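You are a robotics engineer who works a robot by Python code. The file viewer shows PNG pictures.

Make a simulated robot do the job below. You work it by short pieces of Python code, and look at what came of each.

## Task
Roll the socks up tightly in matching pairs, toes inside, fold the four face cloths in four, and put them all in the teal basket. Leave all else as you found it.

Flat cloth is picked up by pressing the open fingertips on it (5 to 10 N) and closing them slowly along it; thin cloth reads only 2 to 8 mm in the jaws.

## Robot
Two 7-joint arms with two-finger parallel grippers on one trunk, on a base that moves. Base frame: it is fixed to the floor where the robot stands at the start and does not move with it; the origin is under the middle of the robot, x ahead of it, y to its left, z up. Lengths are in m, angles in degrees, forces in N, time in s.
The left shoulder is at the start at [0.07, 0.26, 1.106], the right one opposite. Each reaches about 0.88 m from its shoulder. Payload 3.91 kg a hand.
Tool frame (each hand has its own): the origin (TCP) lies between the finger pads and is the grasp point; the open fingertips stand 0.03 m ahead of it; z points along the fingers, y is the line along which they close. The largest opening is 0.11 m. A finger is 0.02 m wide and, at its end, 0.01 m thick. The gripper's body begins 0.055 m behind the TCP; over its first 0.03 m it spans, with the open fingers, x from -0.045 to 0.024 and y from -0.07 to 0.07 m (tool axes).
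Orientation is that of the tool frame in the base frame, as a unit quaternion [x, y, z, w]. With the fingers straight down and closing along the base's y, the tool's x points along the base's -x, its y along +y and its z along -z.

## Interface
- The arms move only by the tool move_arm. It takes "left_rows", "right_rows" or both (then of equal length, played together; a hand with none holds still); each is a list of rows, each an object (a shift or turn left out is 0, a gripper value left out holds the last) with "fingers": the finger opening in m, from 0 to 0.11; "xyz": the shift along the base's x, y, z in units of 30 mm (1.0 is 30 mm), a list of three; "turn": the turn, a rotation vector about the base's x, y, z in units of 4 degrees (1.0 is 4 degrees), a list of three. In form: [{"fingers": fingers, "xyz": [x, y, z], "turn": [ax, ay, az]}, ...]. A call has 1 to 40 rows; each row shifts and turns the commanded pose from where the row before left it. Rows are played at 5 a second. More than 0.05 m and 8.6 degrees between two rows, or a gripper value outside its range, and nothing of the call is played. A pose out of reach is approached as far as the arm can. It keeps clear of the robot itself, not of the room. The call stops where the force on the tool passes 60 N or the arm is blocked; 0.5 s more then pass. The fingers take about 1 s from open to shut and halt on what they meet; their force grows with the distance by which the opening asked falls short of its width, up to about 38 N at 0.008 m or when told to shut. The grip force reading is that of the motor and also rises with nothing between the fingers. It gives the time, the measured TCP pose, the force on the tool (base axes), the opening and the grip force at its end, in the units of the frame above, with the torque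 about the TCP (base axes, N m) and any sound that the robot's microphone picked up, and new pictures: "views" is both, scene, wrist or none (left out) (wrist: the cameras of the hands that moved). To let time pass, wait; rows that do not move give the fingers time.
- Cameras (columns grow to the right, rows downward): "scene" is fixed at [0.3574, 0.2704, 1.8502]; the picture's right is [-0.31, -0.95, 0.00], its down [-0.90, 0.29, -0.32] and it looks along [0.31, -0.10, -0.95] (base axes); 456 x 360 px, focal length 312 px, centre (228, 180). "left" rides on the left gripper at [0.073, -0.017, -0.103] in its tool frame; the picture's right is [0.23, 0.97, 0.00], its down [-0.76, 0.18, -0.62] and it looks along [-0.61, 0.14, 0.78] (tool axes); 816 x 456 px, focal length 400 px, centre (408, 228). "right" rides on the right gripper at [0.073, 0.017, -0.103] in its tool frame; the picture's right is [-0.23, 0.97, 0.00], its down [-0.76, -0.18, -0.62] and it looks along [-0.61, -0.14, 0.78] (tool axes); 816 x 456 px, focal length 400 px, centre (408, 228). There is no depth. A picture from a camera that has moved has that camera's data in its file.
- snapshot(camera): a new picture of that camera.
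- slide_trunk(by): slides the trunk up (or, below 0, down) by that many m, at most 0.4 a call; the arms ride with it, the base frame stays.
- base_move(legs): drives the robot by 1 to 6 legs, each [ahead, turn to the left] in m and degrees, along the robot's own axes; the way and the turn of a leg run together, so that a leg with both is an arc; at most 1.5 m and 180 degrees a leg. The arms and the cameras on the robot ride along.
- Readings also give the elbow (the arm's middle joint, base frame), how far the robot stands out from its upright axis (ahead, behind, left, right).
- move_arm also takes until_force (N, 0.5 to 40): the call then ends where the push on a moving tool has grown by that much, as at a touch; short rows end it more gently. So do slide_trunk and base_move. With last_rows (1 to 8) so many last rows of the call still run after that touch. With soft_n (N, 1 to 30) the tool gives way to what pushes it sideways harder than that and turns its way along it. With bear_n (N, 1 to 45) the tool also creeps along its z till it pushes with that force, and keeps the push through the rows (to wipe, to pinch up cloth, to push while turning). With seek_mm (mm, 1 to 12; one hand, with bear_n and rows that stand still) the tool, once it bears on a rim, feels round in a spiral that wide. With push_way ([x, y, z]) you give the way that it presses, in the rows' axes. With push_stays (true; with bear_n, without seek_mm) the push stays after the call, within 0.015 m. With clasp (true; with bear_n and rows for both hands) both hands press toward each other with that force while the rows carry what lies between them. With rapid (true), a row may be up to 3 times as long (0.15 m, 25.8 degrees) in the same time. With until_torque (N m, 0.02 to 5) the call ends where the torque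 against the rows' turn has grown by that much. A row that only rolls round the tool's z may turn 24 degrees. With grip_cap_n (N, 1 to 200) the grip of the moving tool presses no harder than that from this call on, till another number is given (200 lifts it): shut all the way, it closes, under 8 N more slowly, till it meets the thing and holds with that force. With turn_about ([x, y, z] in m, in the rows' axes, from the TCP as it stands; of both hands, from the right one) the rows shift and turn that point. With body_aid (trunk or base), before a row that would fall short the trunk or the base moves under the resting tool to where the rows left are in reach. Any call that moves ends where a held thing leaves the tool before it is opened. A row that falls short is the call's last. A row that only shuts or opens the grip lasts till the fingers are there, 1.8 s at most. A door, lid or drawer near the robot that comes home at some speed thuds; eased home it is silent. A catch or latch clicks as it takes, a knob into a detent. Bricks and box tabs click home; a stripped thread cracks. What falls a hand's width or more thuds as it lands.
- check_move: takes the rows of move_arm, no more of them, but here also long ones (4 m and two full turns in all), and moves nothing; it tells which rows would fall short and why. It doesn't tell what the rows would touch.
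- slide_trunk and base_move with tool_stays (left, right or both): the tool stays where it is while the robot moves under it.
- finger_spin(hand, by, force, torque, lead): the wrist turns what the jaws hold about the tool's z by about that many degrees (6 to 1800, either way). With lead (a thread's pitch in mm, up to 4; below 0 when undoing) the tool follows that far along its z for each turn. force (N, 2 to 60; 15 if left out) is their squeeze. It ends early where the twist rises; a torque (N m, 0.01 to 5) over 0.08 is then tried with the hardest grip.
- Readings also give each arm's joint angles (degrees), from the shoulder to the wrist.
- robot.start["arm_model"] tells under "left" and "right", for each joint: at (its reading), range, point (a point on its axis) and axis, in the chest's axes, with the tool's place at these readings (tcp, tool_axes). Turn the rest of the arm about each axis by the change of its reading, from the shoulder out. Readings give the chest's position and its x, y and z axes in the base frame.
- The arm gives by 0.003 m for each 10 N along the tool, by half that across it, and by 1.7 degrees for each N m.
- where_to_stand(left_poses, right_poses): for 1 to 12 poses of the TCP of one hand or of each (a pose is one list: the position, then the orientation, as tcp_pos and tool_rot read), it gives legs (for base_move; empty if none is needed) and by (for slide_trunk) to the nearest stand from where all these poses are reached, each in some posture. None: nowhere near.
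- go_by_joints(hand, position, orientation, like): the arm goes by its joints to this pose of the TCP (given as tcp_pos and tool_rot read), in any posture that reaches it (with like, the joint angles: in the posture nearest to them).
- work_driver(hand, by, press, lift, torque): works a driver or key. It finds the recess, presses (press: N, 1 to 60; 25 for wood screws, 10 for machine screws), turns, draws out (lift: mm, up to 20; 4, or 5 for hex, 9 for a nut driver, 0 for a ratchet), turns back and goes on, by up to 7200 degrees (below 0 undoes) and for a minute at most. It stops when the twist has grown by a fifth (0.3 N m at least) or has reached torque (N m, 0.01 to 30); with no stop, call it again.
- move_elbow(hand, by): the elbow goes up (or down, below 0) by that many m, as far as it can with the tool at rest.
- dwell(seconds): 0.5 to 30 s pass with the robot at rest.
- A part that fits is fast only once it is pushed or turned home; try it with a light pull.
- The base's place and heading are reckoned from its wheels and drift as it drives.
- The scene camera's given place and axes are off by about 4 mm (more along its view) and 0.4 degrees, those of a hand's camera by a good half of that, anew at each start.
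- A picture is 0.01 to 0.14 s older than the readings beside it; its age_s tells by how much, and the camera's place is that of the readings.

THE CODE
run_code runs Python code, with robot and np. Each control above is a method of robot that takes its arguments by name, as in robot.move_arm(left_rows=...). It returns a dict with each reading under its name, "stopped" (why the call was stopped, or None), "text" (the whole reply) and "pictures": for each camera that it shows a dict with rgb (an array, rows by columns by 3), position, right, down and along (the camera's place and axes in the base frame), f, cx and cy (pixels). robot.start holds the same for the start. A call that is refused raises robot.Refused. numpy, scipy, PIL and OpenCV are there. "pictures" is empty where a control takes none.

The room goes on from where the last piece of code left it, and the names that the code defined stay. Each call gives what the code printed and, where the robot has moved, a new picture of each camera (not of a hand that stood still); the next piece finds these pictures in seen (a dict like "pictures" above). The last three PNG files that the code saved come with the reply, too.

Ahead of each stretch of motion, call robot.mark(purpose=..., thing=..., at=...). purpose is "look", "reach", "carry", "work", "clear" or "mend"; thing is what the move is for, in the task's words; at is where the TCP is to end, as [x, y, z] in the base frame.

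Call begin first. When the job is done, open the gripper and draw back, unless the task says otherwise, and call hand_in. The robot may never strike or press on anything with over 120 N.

Request:
begin()

```text
The code runs in /workdir/runs/start0.
clock: 0.0
left_tcp_pos: [0.3721, 0.5401, 0.9639]
left_tool_rot: [0.0, 1.0, -0.001, 0.0]
left_wrist_force: [0.0, 0.0, 0.0]
left_moment: [0.0, 0.0, 0.0]
left_opening: 0.1102
left_finger_force: 0.0
left_joint angles: [-12.4, 119.4, 6.7, 114.8, -70.7, 22.8, 123.7]
left_elbow: [0.141, 0.588, 1.284]
right_tcp_pos: [0.4563, 0.0188, 0.9333]
right_tool_rot: [0.0, 1.0, -0.001, 0.0]
right_wrist_force: [0.0, 0.0, 0.0]
right_moment: [0.0, 0.0, 0.0]
right_opening: 0.1102
right_finger_force: 0.1
right_joint angles: [130.7, -9.5, -128.4, 102.3, -37.8, 30.6, -157.7]
right_elbow: [0.363, -0.173, 1.332]
trunk travel left (down, up): [-0.616, 0.324]
robot x, y, heading: [0.0033, -0.0009, 0.0]
stands out: [0.51, 0.28, 0.67, 0.32]
chest position: [0.0002, 0.0003, 1.1063]
chest axes: [[1.0, 0.0, -0.0001], [0.0, 1.0, -0.0003], [0.0001, 0.0003, 1.0]]
at 0 s; pictures: scene, right, left
```

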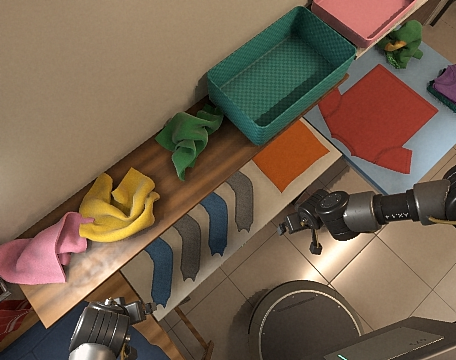

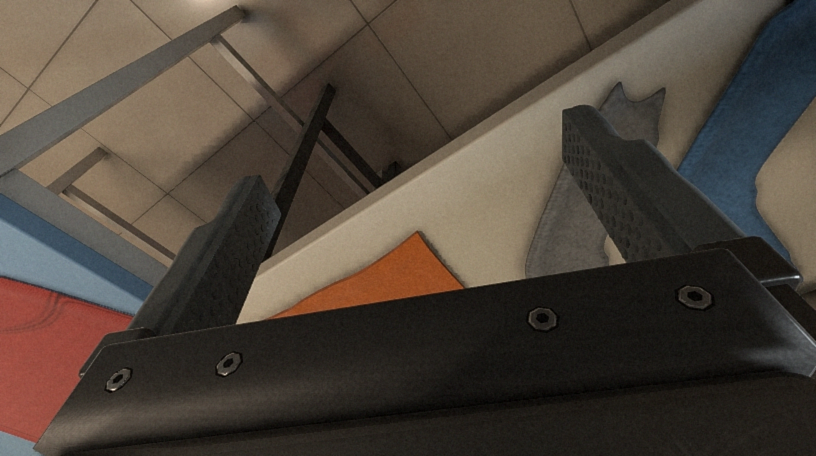

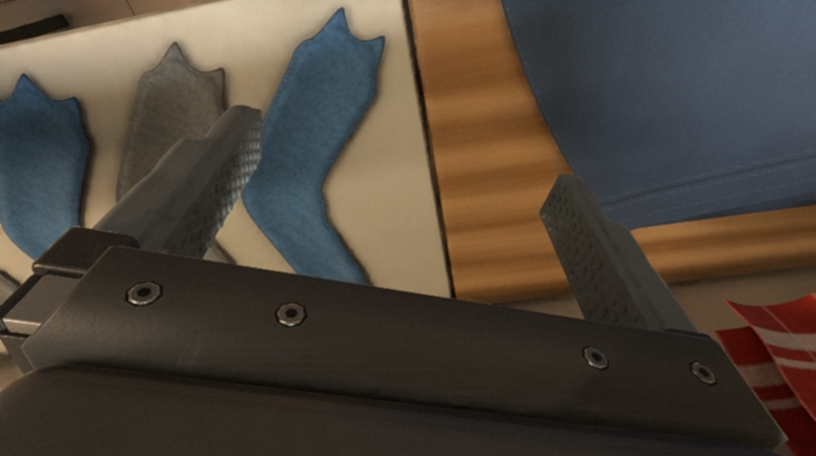

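```python
from PIL import Image
import cv2, json
print(robot.start.keys())
P=robot.start['pictures']
for k,v in P.items():
    print(k,{a:(b if a!='rgb' else b.shape) for a,b in v.items()})
im=Image.fromarray(P['scene']['rgb']).resize((456*3,360*3),Image.LANCZOS); im.save('scene0.png')
print(robot.start['arm_model'])
print(robot.start['text'])
```

```text
dict_keys(['stopped', 'text', 'clock', 'left_tcp_pos', 'left_tool_rot', 'left_wrist_force', 'left_moment', 'left_opening', 'left_finger_force', 'left_joint angles', 'left_elbow', 'right_tcp_pos', 'right_tool_rot', 'right_wrist_force', 'right_moment', 'right_opening', 'right_finger_force', 'right_joint angles', 'right_elbow', 'trunk travel left (down, up)', 'robot x, y, heading', 'stands out', 'chest position', 'chest axes', 'pictures', 'arm_model'])
scene {'position': array([0.3574, 0.2704, 1.8502]), 'right': array([-0.3077, -0.9515,  0.    ]), 'down': array([-0.9006,  0.2912, -0.3227]), 'along': array([ 0.307 , -0.0993, -0.9465]), 'f': 312.4, 'cx': 228.0, 'cy': 180.0, 'age_s': 0.039, 'rgb': (360, 456, 3)}
right {'position': array([0.3825, 0.0348, 1.0368]), 'right': array([ 2.289e-01,  9.734e-01, -4.000e-04]), 'down': array([ 0.7608, -0.1786,  0.624 ]), 'along': array([ 0.6073, -0.1432, -0.7814]), 'f': 400.4, 'cx': 408.0, 'cy': 228.0, 'age_s': 0.04, 'rgb': (456, 816, 3)}
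left {'position': array([0.2989, 0.5227, 1.0673]), 'right': array([-0.2249,  0.9744, -0.0011]), 'down': array([0.7612, 0.1763, 0.624 ]), 'along': array([ 0.6082,  0.1395, -0.7815]), 'f': 400.4, 'cx': 408.0, 'cy': 228.0, 'age_s': 0.021, 'rgb': (456, 816, 3)}
{'left': {'at': [-12.38, 119.38, 6.72, 114.78, -70.71, 22.83, 123.67], 'range': [[-66.0, 170.0], [-23.0, 147.0], [-147.0, 147.0], [2.0, 144.0], [-84.0, 84.0], [-115.0, 115.0], [-172.0, 172.0]], 'point': [[0.0699, 0.1875, 0.0001], [0.0699, 0.2598, 0.0002], [0.0818, 0.3587, 0.0546], [0.1404, 0.5877, 0.1781], [0.355, 0.5147, 0.1196], [0.3718, 0.5397, 0.0481], [0.3718, 0.5397, -0.0069]], 'axis': [[0.0, -1.0, -0.0003], [0.9768, 0.0001, -0.2143], [-0.1051, -0.8713, -0.4794], [-0.0712, 0.4875, -0.8702], [-0.5112, -0.767, -0.3878], [-0.8319, 0.5549, -0.0008], [-0.0005, 0.0006, 1.0]], 'slides': [False, False, False, False, False, False, False], 'tcp': [0.3719, 0.5396, -0.1419], 'tool_axes': [[-1.0, 0.0006, -0.0005], [0.0006, 1.0, -0.0006], [0.0005, -0.0006, -1.0]]}, 'right': {'at': [130.66, -9.55, -128.39, 102.33, -37.83, 30.61, -157.69], 'range': [[-66.0, 170.0], [-23.0, 147.0], [-147.0, 147.0], [2.0, 144.0], [-84.0, 84.0], [-115.0, 115.0], [-172.0, 172.0]], 'point': [[0.0699, -0.1881, 0.0], [0.0699, -0.2605, 0.0], [0.1548, -0.2417, 0.073], [0.3624, -0.1738, 0.226], [0.4194, 0.0034, 0.084], [0.456, 0.0184, 0.0172], [0.456, 0.0183, -0.0378]], 'axis': [[0.0, -1.0, -0.0003], [0.6516, 0.0002, -0.7585], [0.748, 0.1657, 0.6426], [-0.5888, 0.6123, 0.5276], [0.7961, 0.3269, 0.5092], [-0.3796, 0.9252, -0.0004], [0.0001, -0.0004, -1.0]], 'slides': [False, False, False, False, False, False, False], 'tcp': [0.456, 0.0183, -0.1728], 'tool_axes': [[-1.0, 0.0, -0.0001], [0.0, 1.0, -0.0004], [0.0001, -0.0004, -1.0]]}}
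clock: 0.0
left_tcp_pos: [0.3721, 0.5401, 0.9639]
left_tool_rot: [0.0, 1.0, -0.001, 0.0]
left_wrist_force: [0.0, 0.0, 0.0]
left_moment: [0.0, 0.0, 0.0]
left_opening: 0.1102
left_finger_force: 0.0
left_joint angles: [-12.4, 119.4, 6.7, 114.8, -70.7, 22.8, 123.7]
left_elbow: [0.141, 0.588, 1.284]
right_tcp_pos: [0.4563, 0.0188, 0.9333]
right_tool_rot: [0.0, 1.0, -0.001, 0.0]
right_wrist_force: [0.0, 0.0, 0.0]
right_moment: [0.0, 0.0, 0.0]
right_opening: 0.1102
right_finger_force: 0.1
right_joint angles: [130.7, -9.5, -128.4, 102.3, -37.8, 30.6, -157.7]
right_elbow: [0.363, -0.173, 1.332]
trunk travel left (down, up): [-0.616, 0.324]
robot x, y, heading: [0.0033, -0.0009, 0.0]
stands out: [0.51, 0.28, 0.67, 0.32]
chest position: [0.0002, 0.0003, 1.1063]
chest axes: [[1.0, 0.0, -0.0001], [0.0, 1.0, -0.0003], [0.0001, 0.0003, 1.0]]
at 0 s; pictures: scene0.png
```

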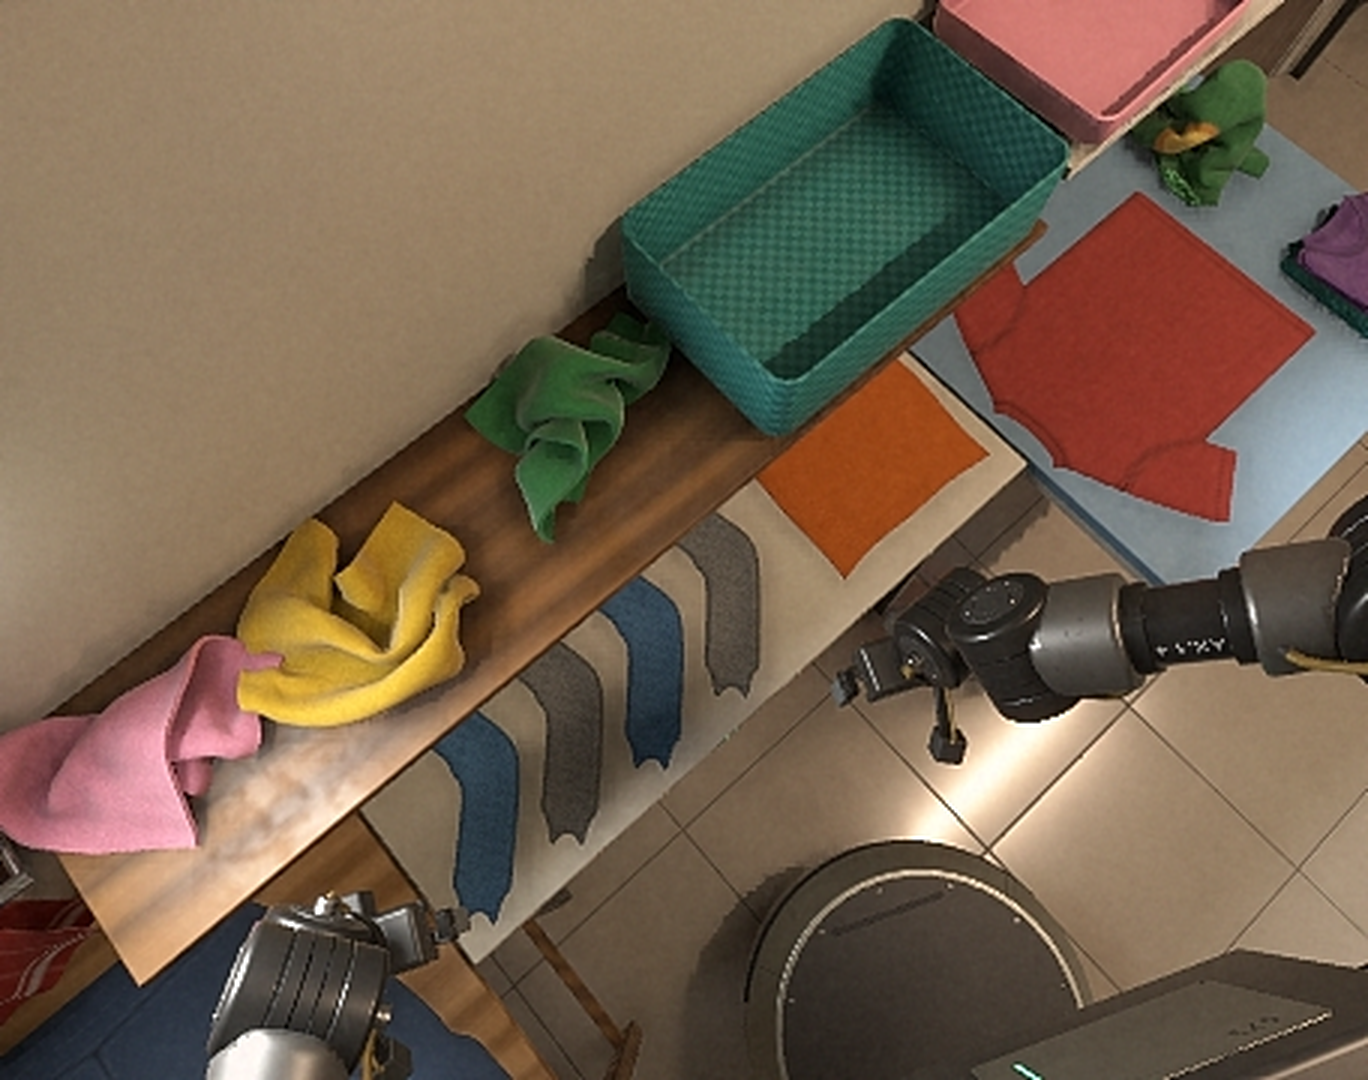

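```python
def ray(c,u,v):
    d=np.array(c['along'])+np.array(c['right'])*(u-c['cx'])/c['f']+np.array(c['down'])*(v-c['cy'])/c['f']
    return np.array(c['position']),d/np.linalg.norm(d)
def onz(c,u,v,z):
    o,d=ray(c,u,v); return o+d*(z-o[2])/d[2]
def tri(*obs):
    A=np.zeros((3,3));b=np.zeros(3);R=[]
    for c,u,v in obs:
        o,d=ray(c,u,v);M=np.eye(3)-np.outer(d,d);A+=M;b+=M@o;R.append((o,M))
    p=np.linalg.solve(A,b)
    return p,[round(float(np.linalg.norm(M@(p-o))),4) for o,M in R]
def proj(c,p):
    q=np.array(p)-c['position'];z=q@c['along']
    return np.array([c['cx']+c['f']*(q@c['right'])/z,c['cy']+c['f']*(q@c['down'])/z])
np.set_printoptions(precision=4,suppress=True)
S,L,Rr=P['scene'],P['left'],P['right']
print('orange corner',tri((S,845/3,578/3),(Rr,419,232)))
print('gray tip',tri((S,746/3,697/3),(Rr,619,82)),tri((S,716/3,695/3),(Rr,665,87)))
print('gray2 tip',tri((S,583/3,843/3),(L,176,42)),tri((S,553/3,843/3),(L,224,68)))
print('blue tip',tri((S,495/3,923/3),(L,342,8)),tri((S,667/3,768/3),(L,23,74)))
def crop(c,box,s,name):
    im=Image.fromarray(c['rgb']).crop(box); im=im.resize((im.width*s,im.height*s),Image.BICUBIC); im.save(name)
crop(S,(110,140,290,330),6,'a.png')
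crop(S,(0,90,230,335),5,'b.png')
crop(S,(190,0,456,200),5,'c.png')
```

```text
orange corner (array([ 0.603 , -0.0103,  0.7633]), [0.0035, 0.0035])
gray tip (array([0.5026, 0.1488, 0.7709]), [0.0015, 0.0015]) (array([0.5155, 0.1808, 0.7669]), [0.002, 0.002])
gray2 tip (array([0.4102, 0.373 , 0.7529]), [0.0019, 0.0019]) (array([0.4211, 0.4055, 0.7524]), [0.0027, 0.0027])
blue tip (array([0.3607, 0.4879, 0.7498]), [0.0027, 0.0027]) (array([0.4587, 0.2593, 0.7575]), [0.0018, 0.0018])
at 0 s; pictures: a.png, b.png, c.png
```

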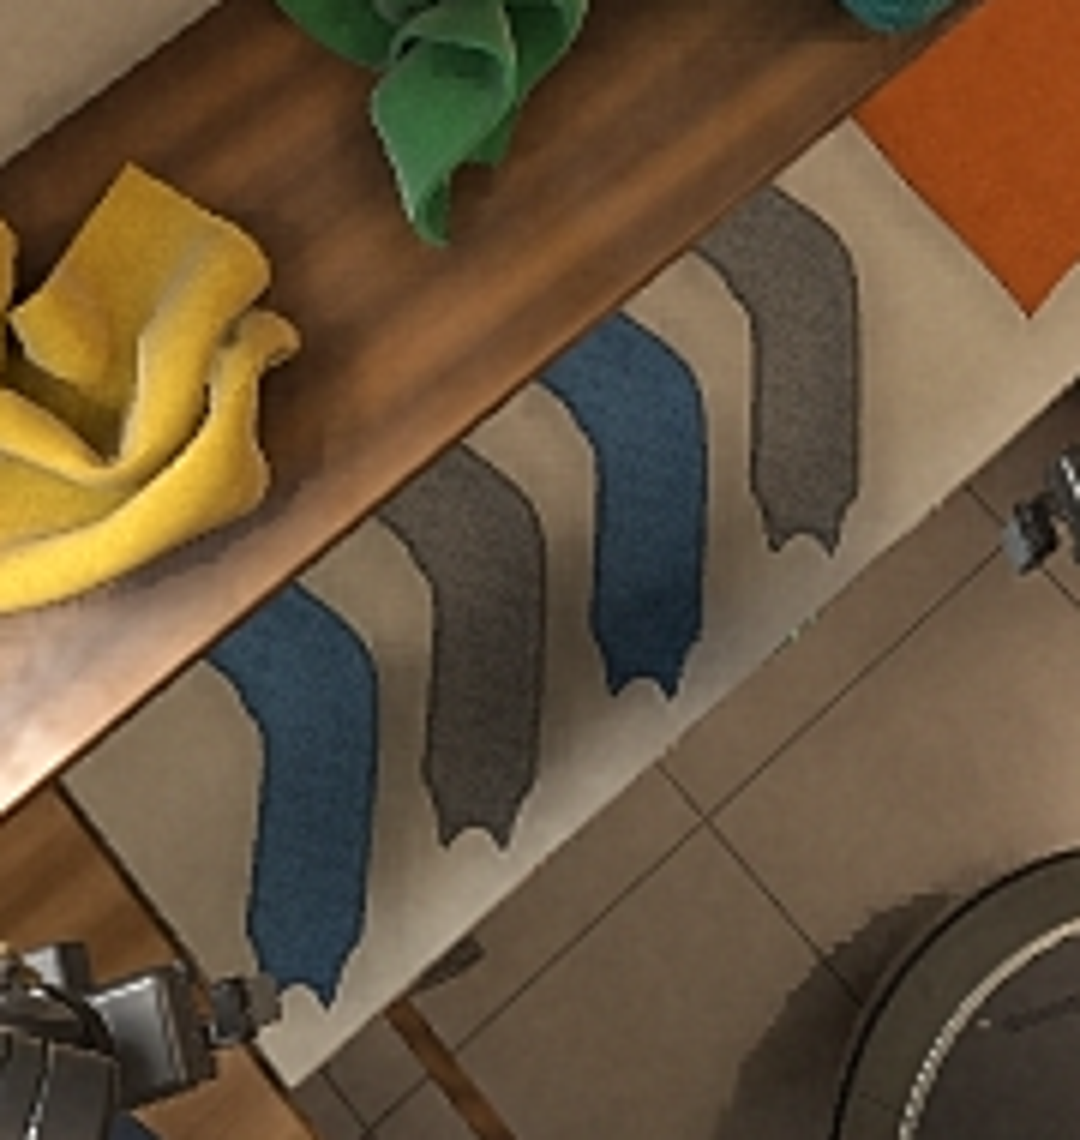

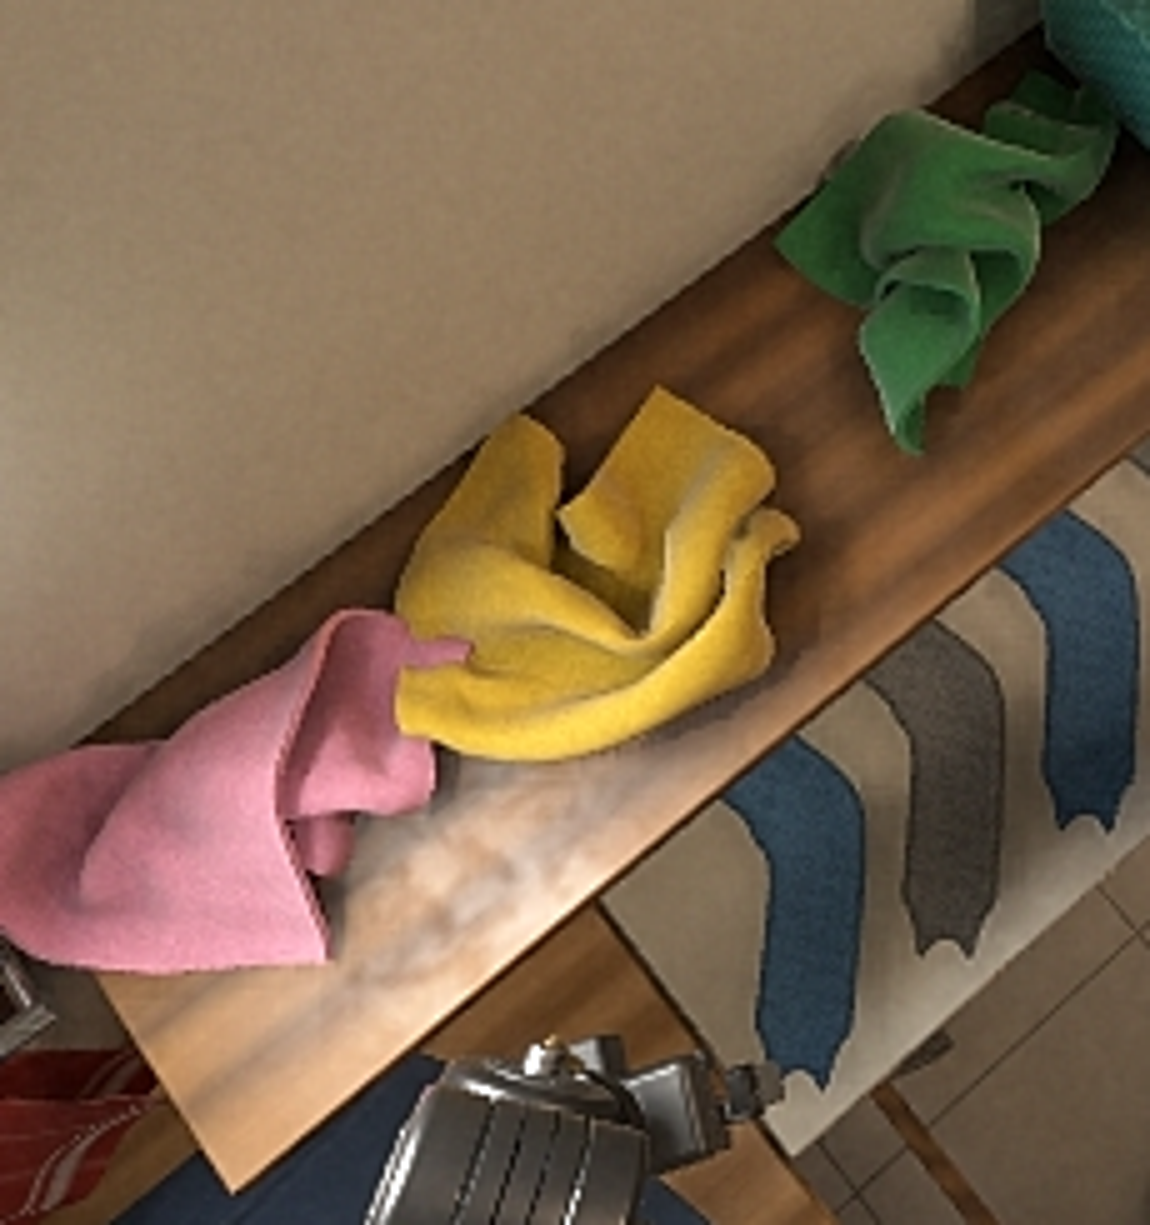

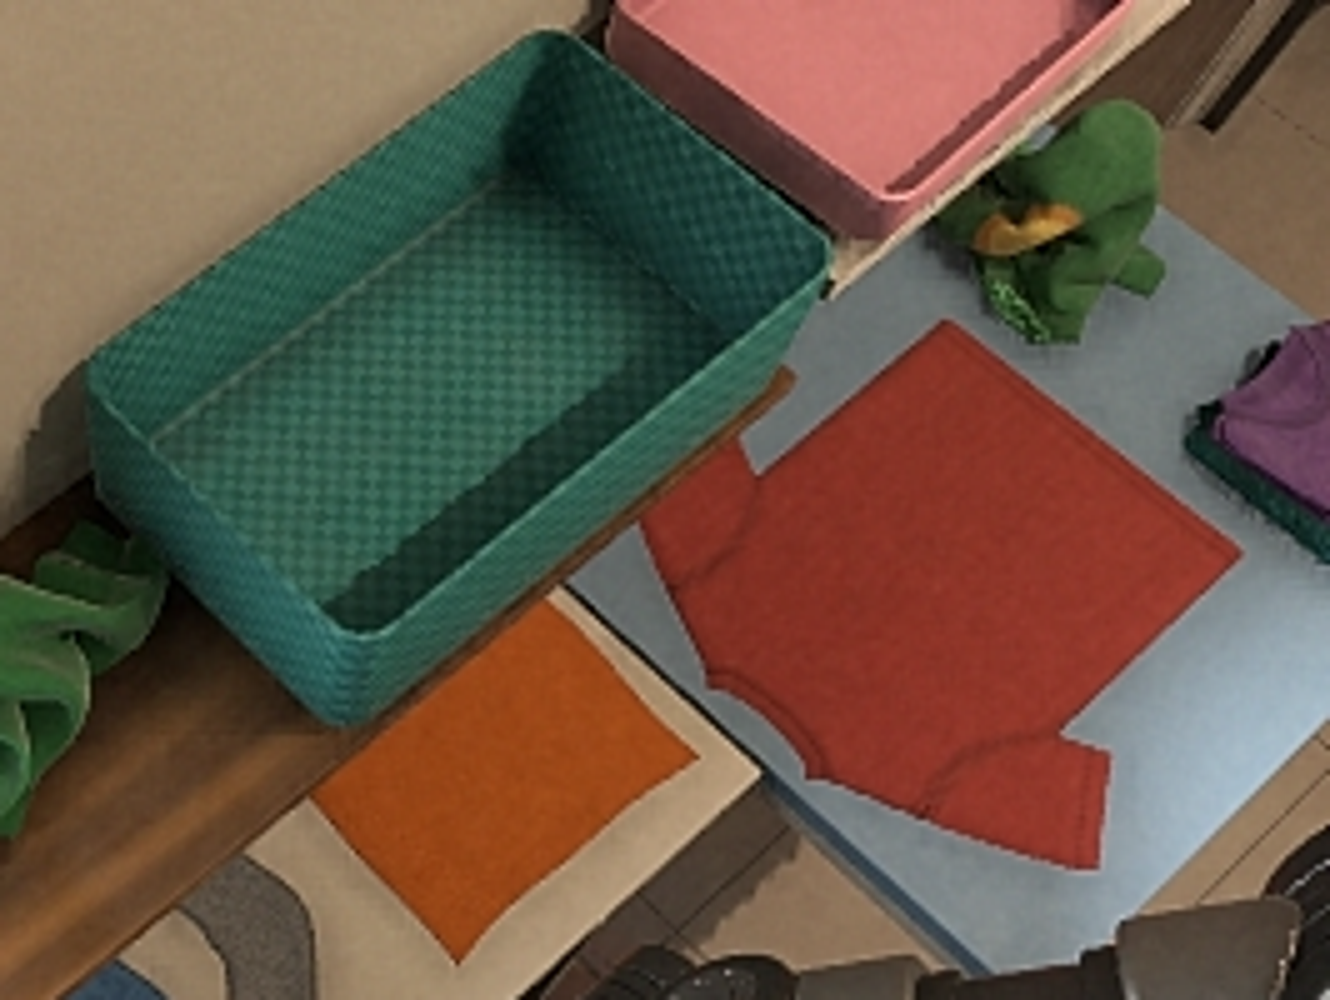

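```python
zt=0.755
for n,(u,v) in dict(FL=(475,963),FR=(1027,464),Lback=(360,812),Rback=(905,357),o1=(845,578),o2=(990,455),o3=(757,478),o4=(899,359)).items():
    print(n,onz(S,u/3,v/3,zt))
print('left cam: table left edge',onz(L,402,0,zt),onz(L,452,298,zt))
print('wood rear edge',onz(L,470,303,zt),onz(L,815,268,zt))
print('right cam front edge',onz(Rr,260,266,zt),onz(Rr,700,0,zt))
for z in (0.95,1.0,1.05,1.1,1.15,1.2,1.25):
    print(z,[onz(S,u/3,v/3,z)[:2] for u,v in [(141,985),(1046,229),(70,700),(622,287)]])
def ortho(c,z,x0,x1,y0,y1,res=0.001,Rm=np.eye(2),org=(0,0)):
    # rows: x from x1 down to x0 ; cols: y from y1 to y0
    xs=np.arange(x1,x0,-res);ys=np.arange(y1,y0,-res)
    X,Y=np.meshgrid(xs,ys,indexing='ij')
    W=np.stack([X,Y],-1)@Rm.T+np.array(org)
    Q=np.concatenate([W,np.full(X.shape+(1,),z)],-1)-c['position']
    d=Q@c['along'];u=c['cx']+c['f']*(Q@c['right'])/d;v=c['cy']+c['f']*(Q@c['down'])/d
    u[d<=0.01]=-10
    return cv2.remap(c['rgb'],(u-0.5).astype(np.float32),(v-0.5).astype(np.float32),cv2.INTER_CUBIC)
Image.fromarray(ortho(S,zt,0.1,1.1,-0.6,0.8)).save('a.png')
```

```text
FL [0.3265 0.5154 0.755 ]
FR [ 0.6756 -0.2903  0.755 ]
Lback [0.5174 0.6012 0.755 ]
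Rback [ 0.866  -0.2013  0.755 ]
o1 [ 0.6058 -0.016   0.755 ]
o2 [ 0.7015 -0.2506  0.755 ]
o3 [0.763  0.0423 0.755 ]
o4 [ 0.8657 -0.1926  0.755 ]
left cam: table left edge [0.3478 0.5294 0.755 ] [0.6316 0.6515 0.755 ]
wood rear edge [0.6352 0.6746 0.755 ] [0.4965 1.0203 0.755 ]
right cam front edge [ 0.6147 -0.1681  0.755 ] [0.467  0.2005 0.755 ]
0.95 [array([0.4046, 0.7536]), array([ 0.8797, -0.3339]), array([0.6763, 0.7861]), array([0.955, 0.15 ])]
1.0 [array([0.402 , 0.7267]), array([ 0.8507, -0.3003]), array([0.6586, 0.7575]), array([0.9218, 0.1567])]
1.05 [array([0.3994, 0.6999]), array([ 0.8217, -0.2667]), array([0.6409, 0.7288]), array([0.8886, 0.1634])]
1.1 [array([0.3967, 0.6731]), array([ 0.7926, -0.2332]), array([0.6232, 0.7002]), array([0.8554, 0.17  ])]
1.15 [array([0.3941, 0.6462]), array([ 0.7636, -0.1996]), array([0.6055, 0.6715]), array([0.8222, 0.1767])]
1.2 [array([0.3915, 0.6194]), array([ 0.7346, -0.166 ]), array([0.5877, 0.6429]), array([0.789 , 0.1834])]
1.25 [array([0.3889, 0.5925]), array([ 0.7056, -0.1325]), array([0.57  , 0.6142]), array([0.7558, 0.1901])]
at 0 s; pictures: a.png
```

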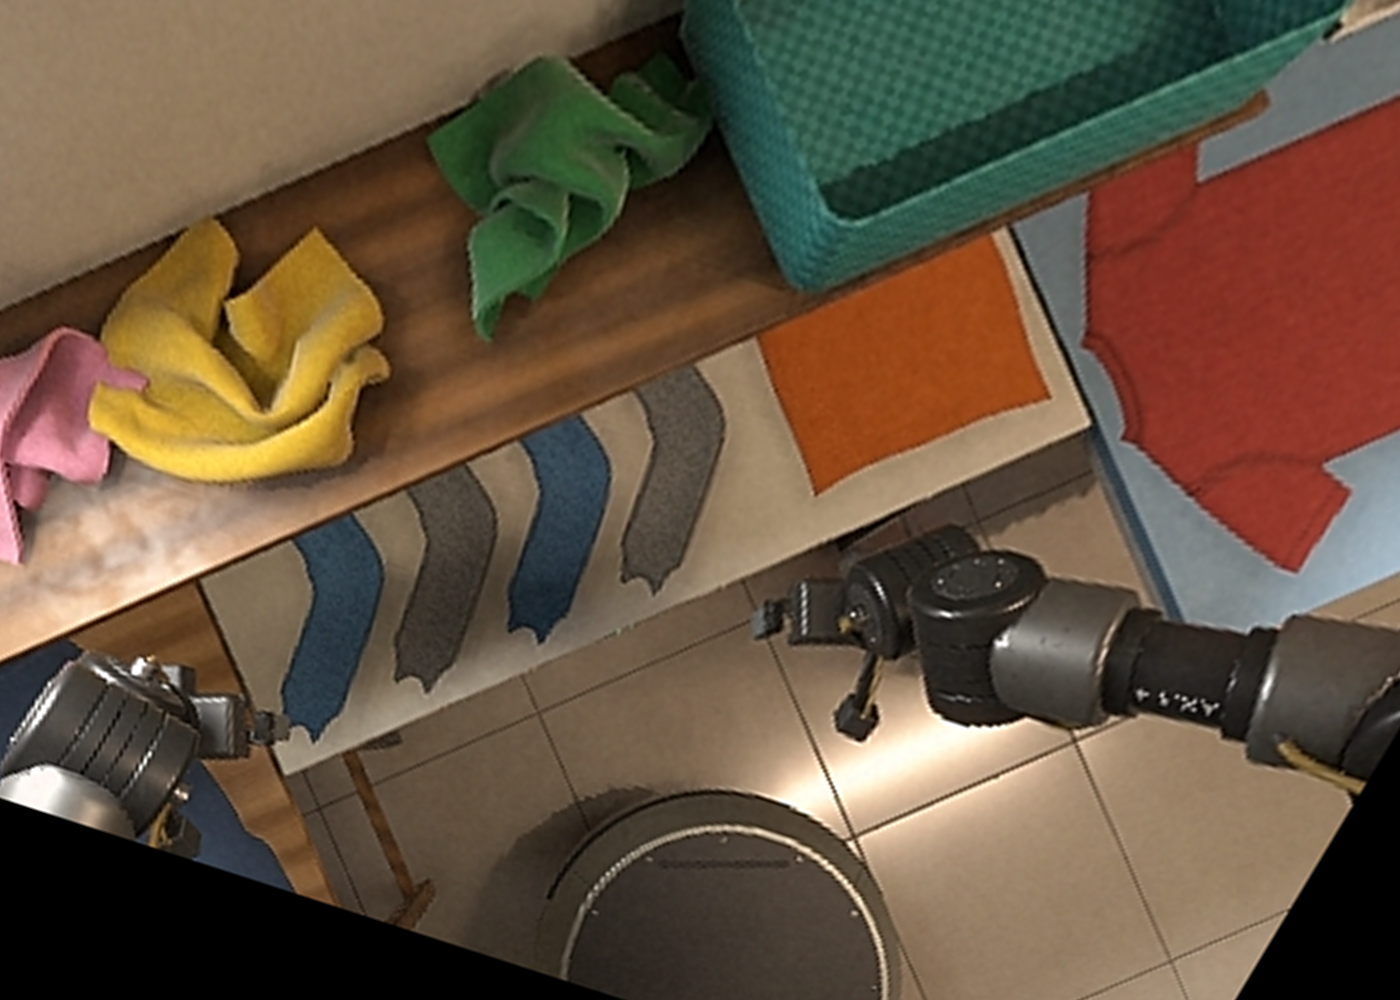

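```python
from scipy.spatial.transform import Rotation as Rot, Slerp
TH=np.radians(23.4)
RT=Rot.from_euler('z',TH).as_matrix()
def W(p): return RT@np.array(p,float)      # table coords (a,b,z) -> base
def T(p): return RT.T@np.array(p,float)
r=robot.check_move(right_rows=[{'xyz':[1,0,0],'turn':[0,0,40]}])
print(r)
print([m for m in dir(robot) if not m.startswith('_')])
print(robot.where_to_stand(left_poses=[list(W([0.8,0.25,0.78]))+list((Rot.from_matrix(RT)*Rot.from_euler('y',-40,degrees=True)*Rot.from_euler('x',180,degrees=True)).as_quat())]))
```

```text
{'stopped': None, 'text': "right hand would fall short: row 1 (row 1: the arm would meet the robot's body; short by 0.026 m and 139.0 degrees; another posture of the arm reaches the last pose; with body_aid the robot looks for a place from which the rows are in reach)", 'right hand would fall short': "row 1 (row 1: the arm would meet the robot's body; short by 0.026 m and 139.0 degrees; another posture of the arm reaches the last pose; with body_aid the robot looks for a place from which the rows are in reach)", 'pictures': {}}
['Refused', 'start']
{'stopped': None, 'text': 'legs: []\nby: 0.0', 'legs': [], 'by': 0.0, 'pictures': {}}
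at 0 s; pictures: scene
```

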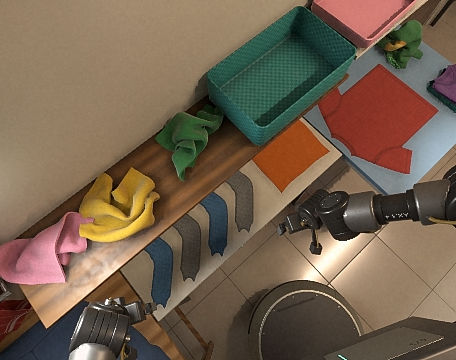

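```python
AM=robot.start['arm_model']
def fk(h,q):
    m=AM[h];Rm=np.eye(3);t=np.zeros(3);pts=[];axs=[]
    for i in range(7):
        p=np.array(m['point'][i]);ax=np.array(m['axis'][i]);ax=ax/np.linalg.norm(ax)
        pts.append(Rm@p+t);axs.append(Rm@ax)
        Ri=Rot.from_rotvec(ax*np.radians(q[i]-m['at'][i])).as_matrix()
        t=t+Rm@(p-Ri@p);Rm=Rm@Ri
    return Rm@np.array(m['tcp'])+t,Rm@np.array(m['tool_axes']).T,np.array(pts),np.array(axs)
for h in ('left','right'):
    p,Rm,pts,axs=fk(h,np.zeros(7));print(h,p,'\n',Rm,'\n',np.c_[pts,axs])
def ik(h,p,Rm,q0,it=60,qpref=None,wn=0.1):
    # p,Rm in chest axes
    q=np.array(q0,float);rg=np.array(AM[h]['range'])
    for k in range(it):
        pp,RR,pts,axs=fk(h,q)
        e=np.r_[p-pp,0.25*Rot.from_matrix(Rm@RR.T).as_rotvec()]
        J=np.r_[np.cross(axs,pp-pts).T,0.25*axs.T]
        mid=rg.mean(1) if qpref is None else np.array(qpref);half=(rg[:,1]-rg[:,0])/2
        free=np.ones(7,bool)
        for _ in range(3):
            Jf=J*free;Ji=Jf.T@np.linalg.inv(Jf@Jf.T+1e-4*np.eye(6))
            g=-wn*((q-mid)/half)**3*free*(k<it-10)
            dq=np.degrees(Ji@e+(np.eye(7)-Ji@Jf)@g)
            bad=((q<=rg[:,0]+1e-6)&(dq<0))|((q>=rg[:,1]-1e-6)&(dq>0))
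            if not (bad&free).any():break
            free&=~bad
        dq*=min(1,15/(np.abs(dq).max()+1e-9))
        q=np.clip(q+dq,rg[:,0],rg[:,1])
    pp,RR,pts,axs=fk(h,q)
    return q,np.linalg.norm(p-pp),np.degrees(Rot.from_matrix(Rm@RR.T).magnitude()),pts
def ori(z,x=None,y=None):
    z=np.array(z,float);z/=np.linalg.norm(z)
    if x is not None:
        x=np.array(x,float);x-=z*(x@z);x/=np.linalg.norm(x);y=np.cross(z,x)
    else:
        y=np.array(y,float);y-=z*(y@z);y/=np.linalg.norm(y);x=np.cross(y,z)
    return np.c_[x,y,z]
for h,b in (('left',0.25),('right',-0.1)):
  for tilt in (0,45,80):
    Rm=ori([np.sin(np.radians(tilt)),0,-np.cos(np.radians(tilt))],y=[0,-1,0])
    q,e,er,pts=ik(h,np.array([0.5+tilt*0.002,b,0.79-1.106]),Rm,[30,30,0,80,0,0,0])
    print(h,tilt,q.round(0),round(e,4),round(er,1),pts[3]+[0,0,1.106],pts[5]+[0,0,1.106])
```

```text
left [ 0.0699  0.26   -0.8778] 
 [[-1.     -0.      0.0002]
 [-0.      1.      0.0004]
 [-0.0002  0.0004 -1.    ]] 
 [[ 0.0699  0.1875  0.0001  0.     -1.     -0.0003]
 [ 0.0699  0.2598  0.0002  1.      0.      0.0001]
 [ 0.0699  0.2598 -0.1133 -0.0001 -0.0002  1.    ]
 [ 0.1009  0.2599 -0.3782  0.     -1.     -0.0003]
 [ 0.0699  0.2599 -0.6102  1.      0.0001  0.0002]
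 [ 0.0699  0.26   -0.6878  0.     -1.     -0.0004]
 [ 0.0699  0.26   -0.7428 -0.0002 -0.0004  1.    ]]
right [ 0.07   -0.2601 -0.8781] 
 [[-1.     -0.0001  0.0001]
 [-0.0001  1.      0.0005]
 [-0.0001  0.0005 -1.    ]] 
 [[ 0.0699 -0.1881  0.      0.     -1.     -0.0003]
 [ 0.0699 -0.2605 -0.     -1.     -0.     -0.0001]
 [ 0.07   -0.2605 -0.1136  0.0001  0.0003 -1.    ]
 [ 0.101  -0.2604 -0.3784  0.0001 -1.     -0.0004]
 [ 0.07   -0.2604 -0.6105 -1.     -0.0001  0.    ]
 [ 0.07   -0.2604 -0.6881  0.0001 -1.     -0.0005]
 [ 0.07   -0.2603 -0.7431  0.0001  0.0005 -1.    ]]
left 0 [  96.   34. -111.  106.  -72.    0.  -19.] 0.0 0.0 [0.3986 0.4482 1.1299] [0.5    0.2499 0.98  ]
left 45 [ 64.  43. -75. 112. -64. -58. -42.] 0.0 0.0 [0.3408 0.4953 0.9828] [0.4557 0.2499 0.9244]
left 80 [  37.   37.  -72.   98.   43.  -42. -139.] 0.0 0.0 [0.2715 0.4629 0.8567] [0.4729 0.25   0.8231]
right 0 [  97.   12. -112.   99.  -69.    3.   -4.] 0.0 0.0 [ 0.4445 -0.3132  1.1387] [ 0.5    -0.0999  0.98  ]
right 45 [  85.   14. -105.  104.  -74.  -54.   -2.] 0.0 0.0 [ 0.4417 -0.3256  1.0649] [ 0.4557 -0.0999  0.9244]
right 80 [  43.   16.  -84.   88.   62.  -50. -151.] 0.0 0.0 [ 0.3277 -0.3381  0.8382] [ 0.4729 -0.1     0.823 ]
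at 0 s; pictures: none, as the robot has not moved
```

```python
robot.mark(purpose='reach',thing='socks',at=[0.47,0.21,0.93])
r=robot.base_move(legs=[[0.06,23.4]])
print(r['text'])
st=r
for k,v in r['pictures'].items(): print(k,{a:b for a,b in v.items() if a!='rgb'})
```

```text
clock: 2.0
left_tcp_pos: [0.1856, 0.6562, 0.964]
left_tool_rot: [-0.203, 0.979, -0.001, 0.0]
left_wrist_force: [-0.3, 0.1, -0.1]
left_moment: [0.01, -0.03, 0.0]
left_opening: 0.1102
left_finger_force: 0.1
left_joint angles: [-12.4, 119.4, 6.8, 114.8, -70.7, 22.9, 123.7]
left_elbow: [-0.046, 0.608, 1.284]
right_tcp_pos: [0.4701, 0.2115, 0.9334]
right_tool_rot: [-0.204, 0.979, -0.001, 0.0]
right_wrist_force: [-0.3, -0.2, 0.1]
right_moment: [0.03, -0.03, 0.0]
right_opening: 0.1102
right_finger_force: 0.1
right_joint angles: [130.6, -9.5, -128.4, 102.4, -37.9, 30.6, -157.7]
right_elbow: [0.461, -0.002, 1.332]
trunk travel left (down, up): [-0.616, 0.324]
robot x, y, heading: [0.0601, 0.0106, 23.6]
stands out: [0.51, 0.28, 0.67, 0.32]
chest position: [0.0589, 0.0133, 1.1063]
chest axes: [[0.9173, 0.3982, -0.0001], [-0.3982, 0.9173, -0.0008], [-0.0003, 0.0007, 1.0]]
scene {'position': array([0.3574, 0.2704, 1.8502]), 'right': array([-0.3077, -0.9515,  0.    ]), 'down': array([-0.9006,  0.2912, -0.3227]), 'along': array([ 0.307 , -0.0993, -0.9465]), 'f': 312.4, 'cx': 228.0, 'cy': 180.0, 'age_s': 0.028}
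at 2 s; pictures: scene, right, left
```

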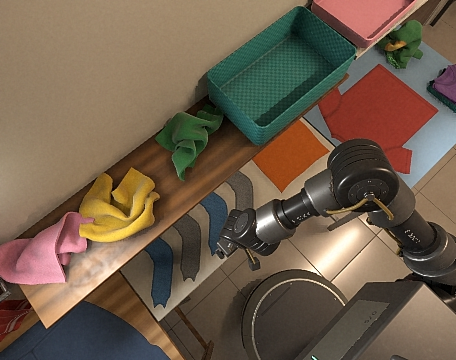

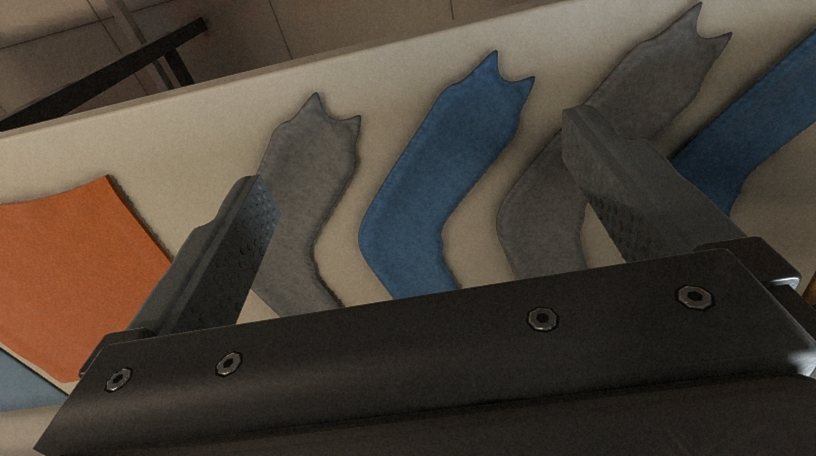

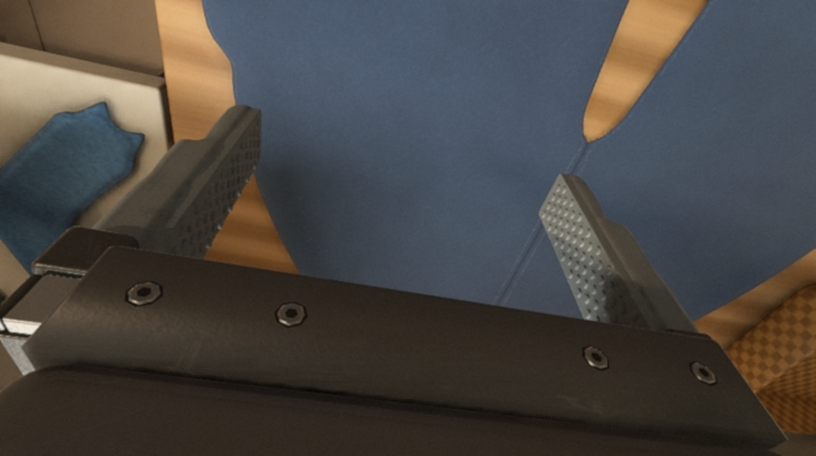

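```python
S1,L1,R1=seen['scene'],seen['left'],seen['right']
for n,o in dict(orange=[(Rr,419,232),(R1,107,176)],g1=[(Rr,619,82),(R1,317,93)],g2=[(Rr,665,87),(R1,360,116)],b1=[(L,23,74),(R1,495,50)],b2=[(L,77,97),(R1,535,77)],gg1=[(L,176,42),(R1,699,3)],gg2=[(L,224,68),(R1,731,33)],bb1=[(L,342,8),(L1,104,102)],bb2=[(L,384,37),(L1,143,135)]).items():
    p,e=tri(*o);print(n,T(p),e)
for n,(u,v) in dict(rearcorner=(68,392),ocorner=(60,384),blue_rear=(0,413),blue_rear2=(58,404),fe1=(0,133),fe2=(560,6)).items(): print(n,T(onz(R1,u,v,0.757)))
crop(R1,(0,280,200,456),5,'a.png')
A=ortho(R1,0.757,0.45,0.95,-0.6,0.4,0.0008,RT[:2,:2]);B=ortho(S,0.757,0.45,0.95,-0.6,0.4,0.0008,RT[:2,:2])
Image.fromarray(np.r_[A,B]).save('b.png')
crop(R1,(180,40,700,330),3,'c.png')
```

```text
orange [ 0.5475 -0.244   0.766 ] [0.0001, 0.0001]
g1 [ 0.5239 -0.0602  0.763 ] [0.0, 0.0]
g2 [ 0.5463 -0.0362  0.7629] [0.0003, 0.0003]
b1 [0.5243 0.0618 0.7634] [0.0006, 0.0006]
b2 [0.548  0.087  0.7608] [0.0001, 0.0001]
gg1 [0.5252 0.1849 0.7622] [0.0, 0.0]
gg2 [0.5484 0.2093 0.7604] [0.0, 0.0]
bb1 [0.5253 0.3075 0.7644] [0.0001, 0.0001]
bb2 [0.5485 0.3314 0.7633] [0.0001, 0.0001]
rearcorner [ 0.8282 -0.5319  0.757 ]
ocorner [ 0.8089 -0.5273  0.757 ]
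blue_rear [ 0.8547 -0.6685  0.757 ]
blue_rear2 [ 0.852  -0.5689  0.757 ]
fe1 [ 0.5    -0.3056  0.757 ]
fe2 [0.5089 0.1045 0.757 ]
at 2 s; pictures: a.png, b.png, c.png
```

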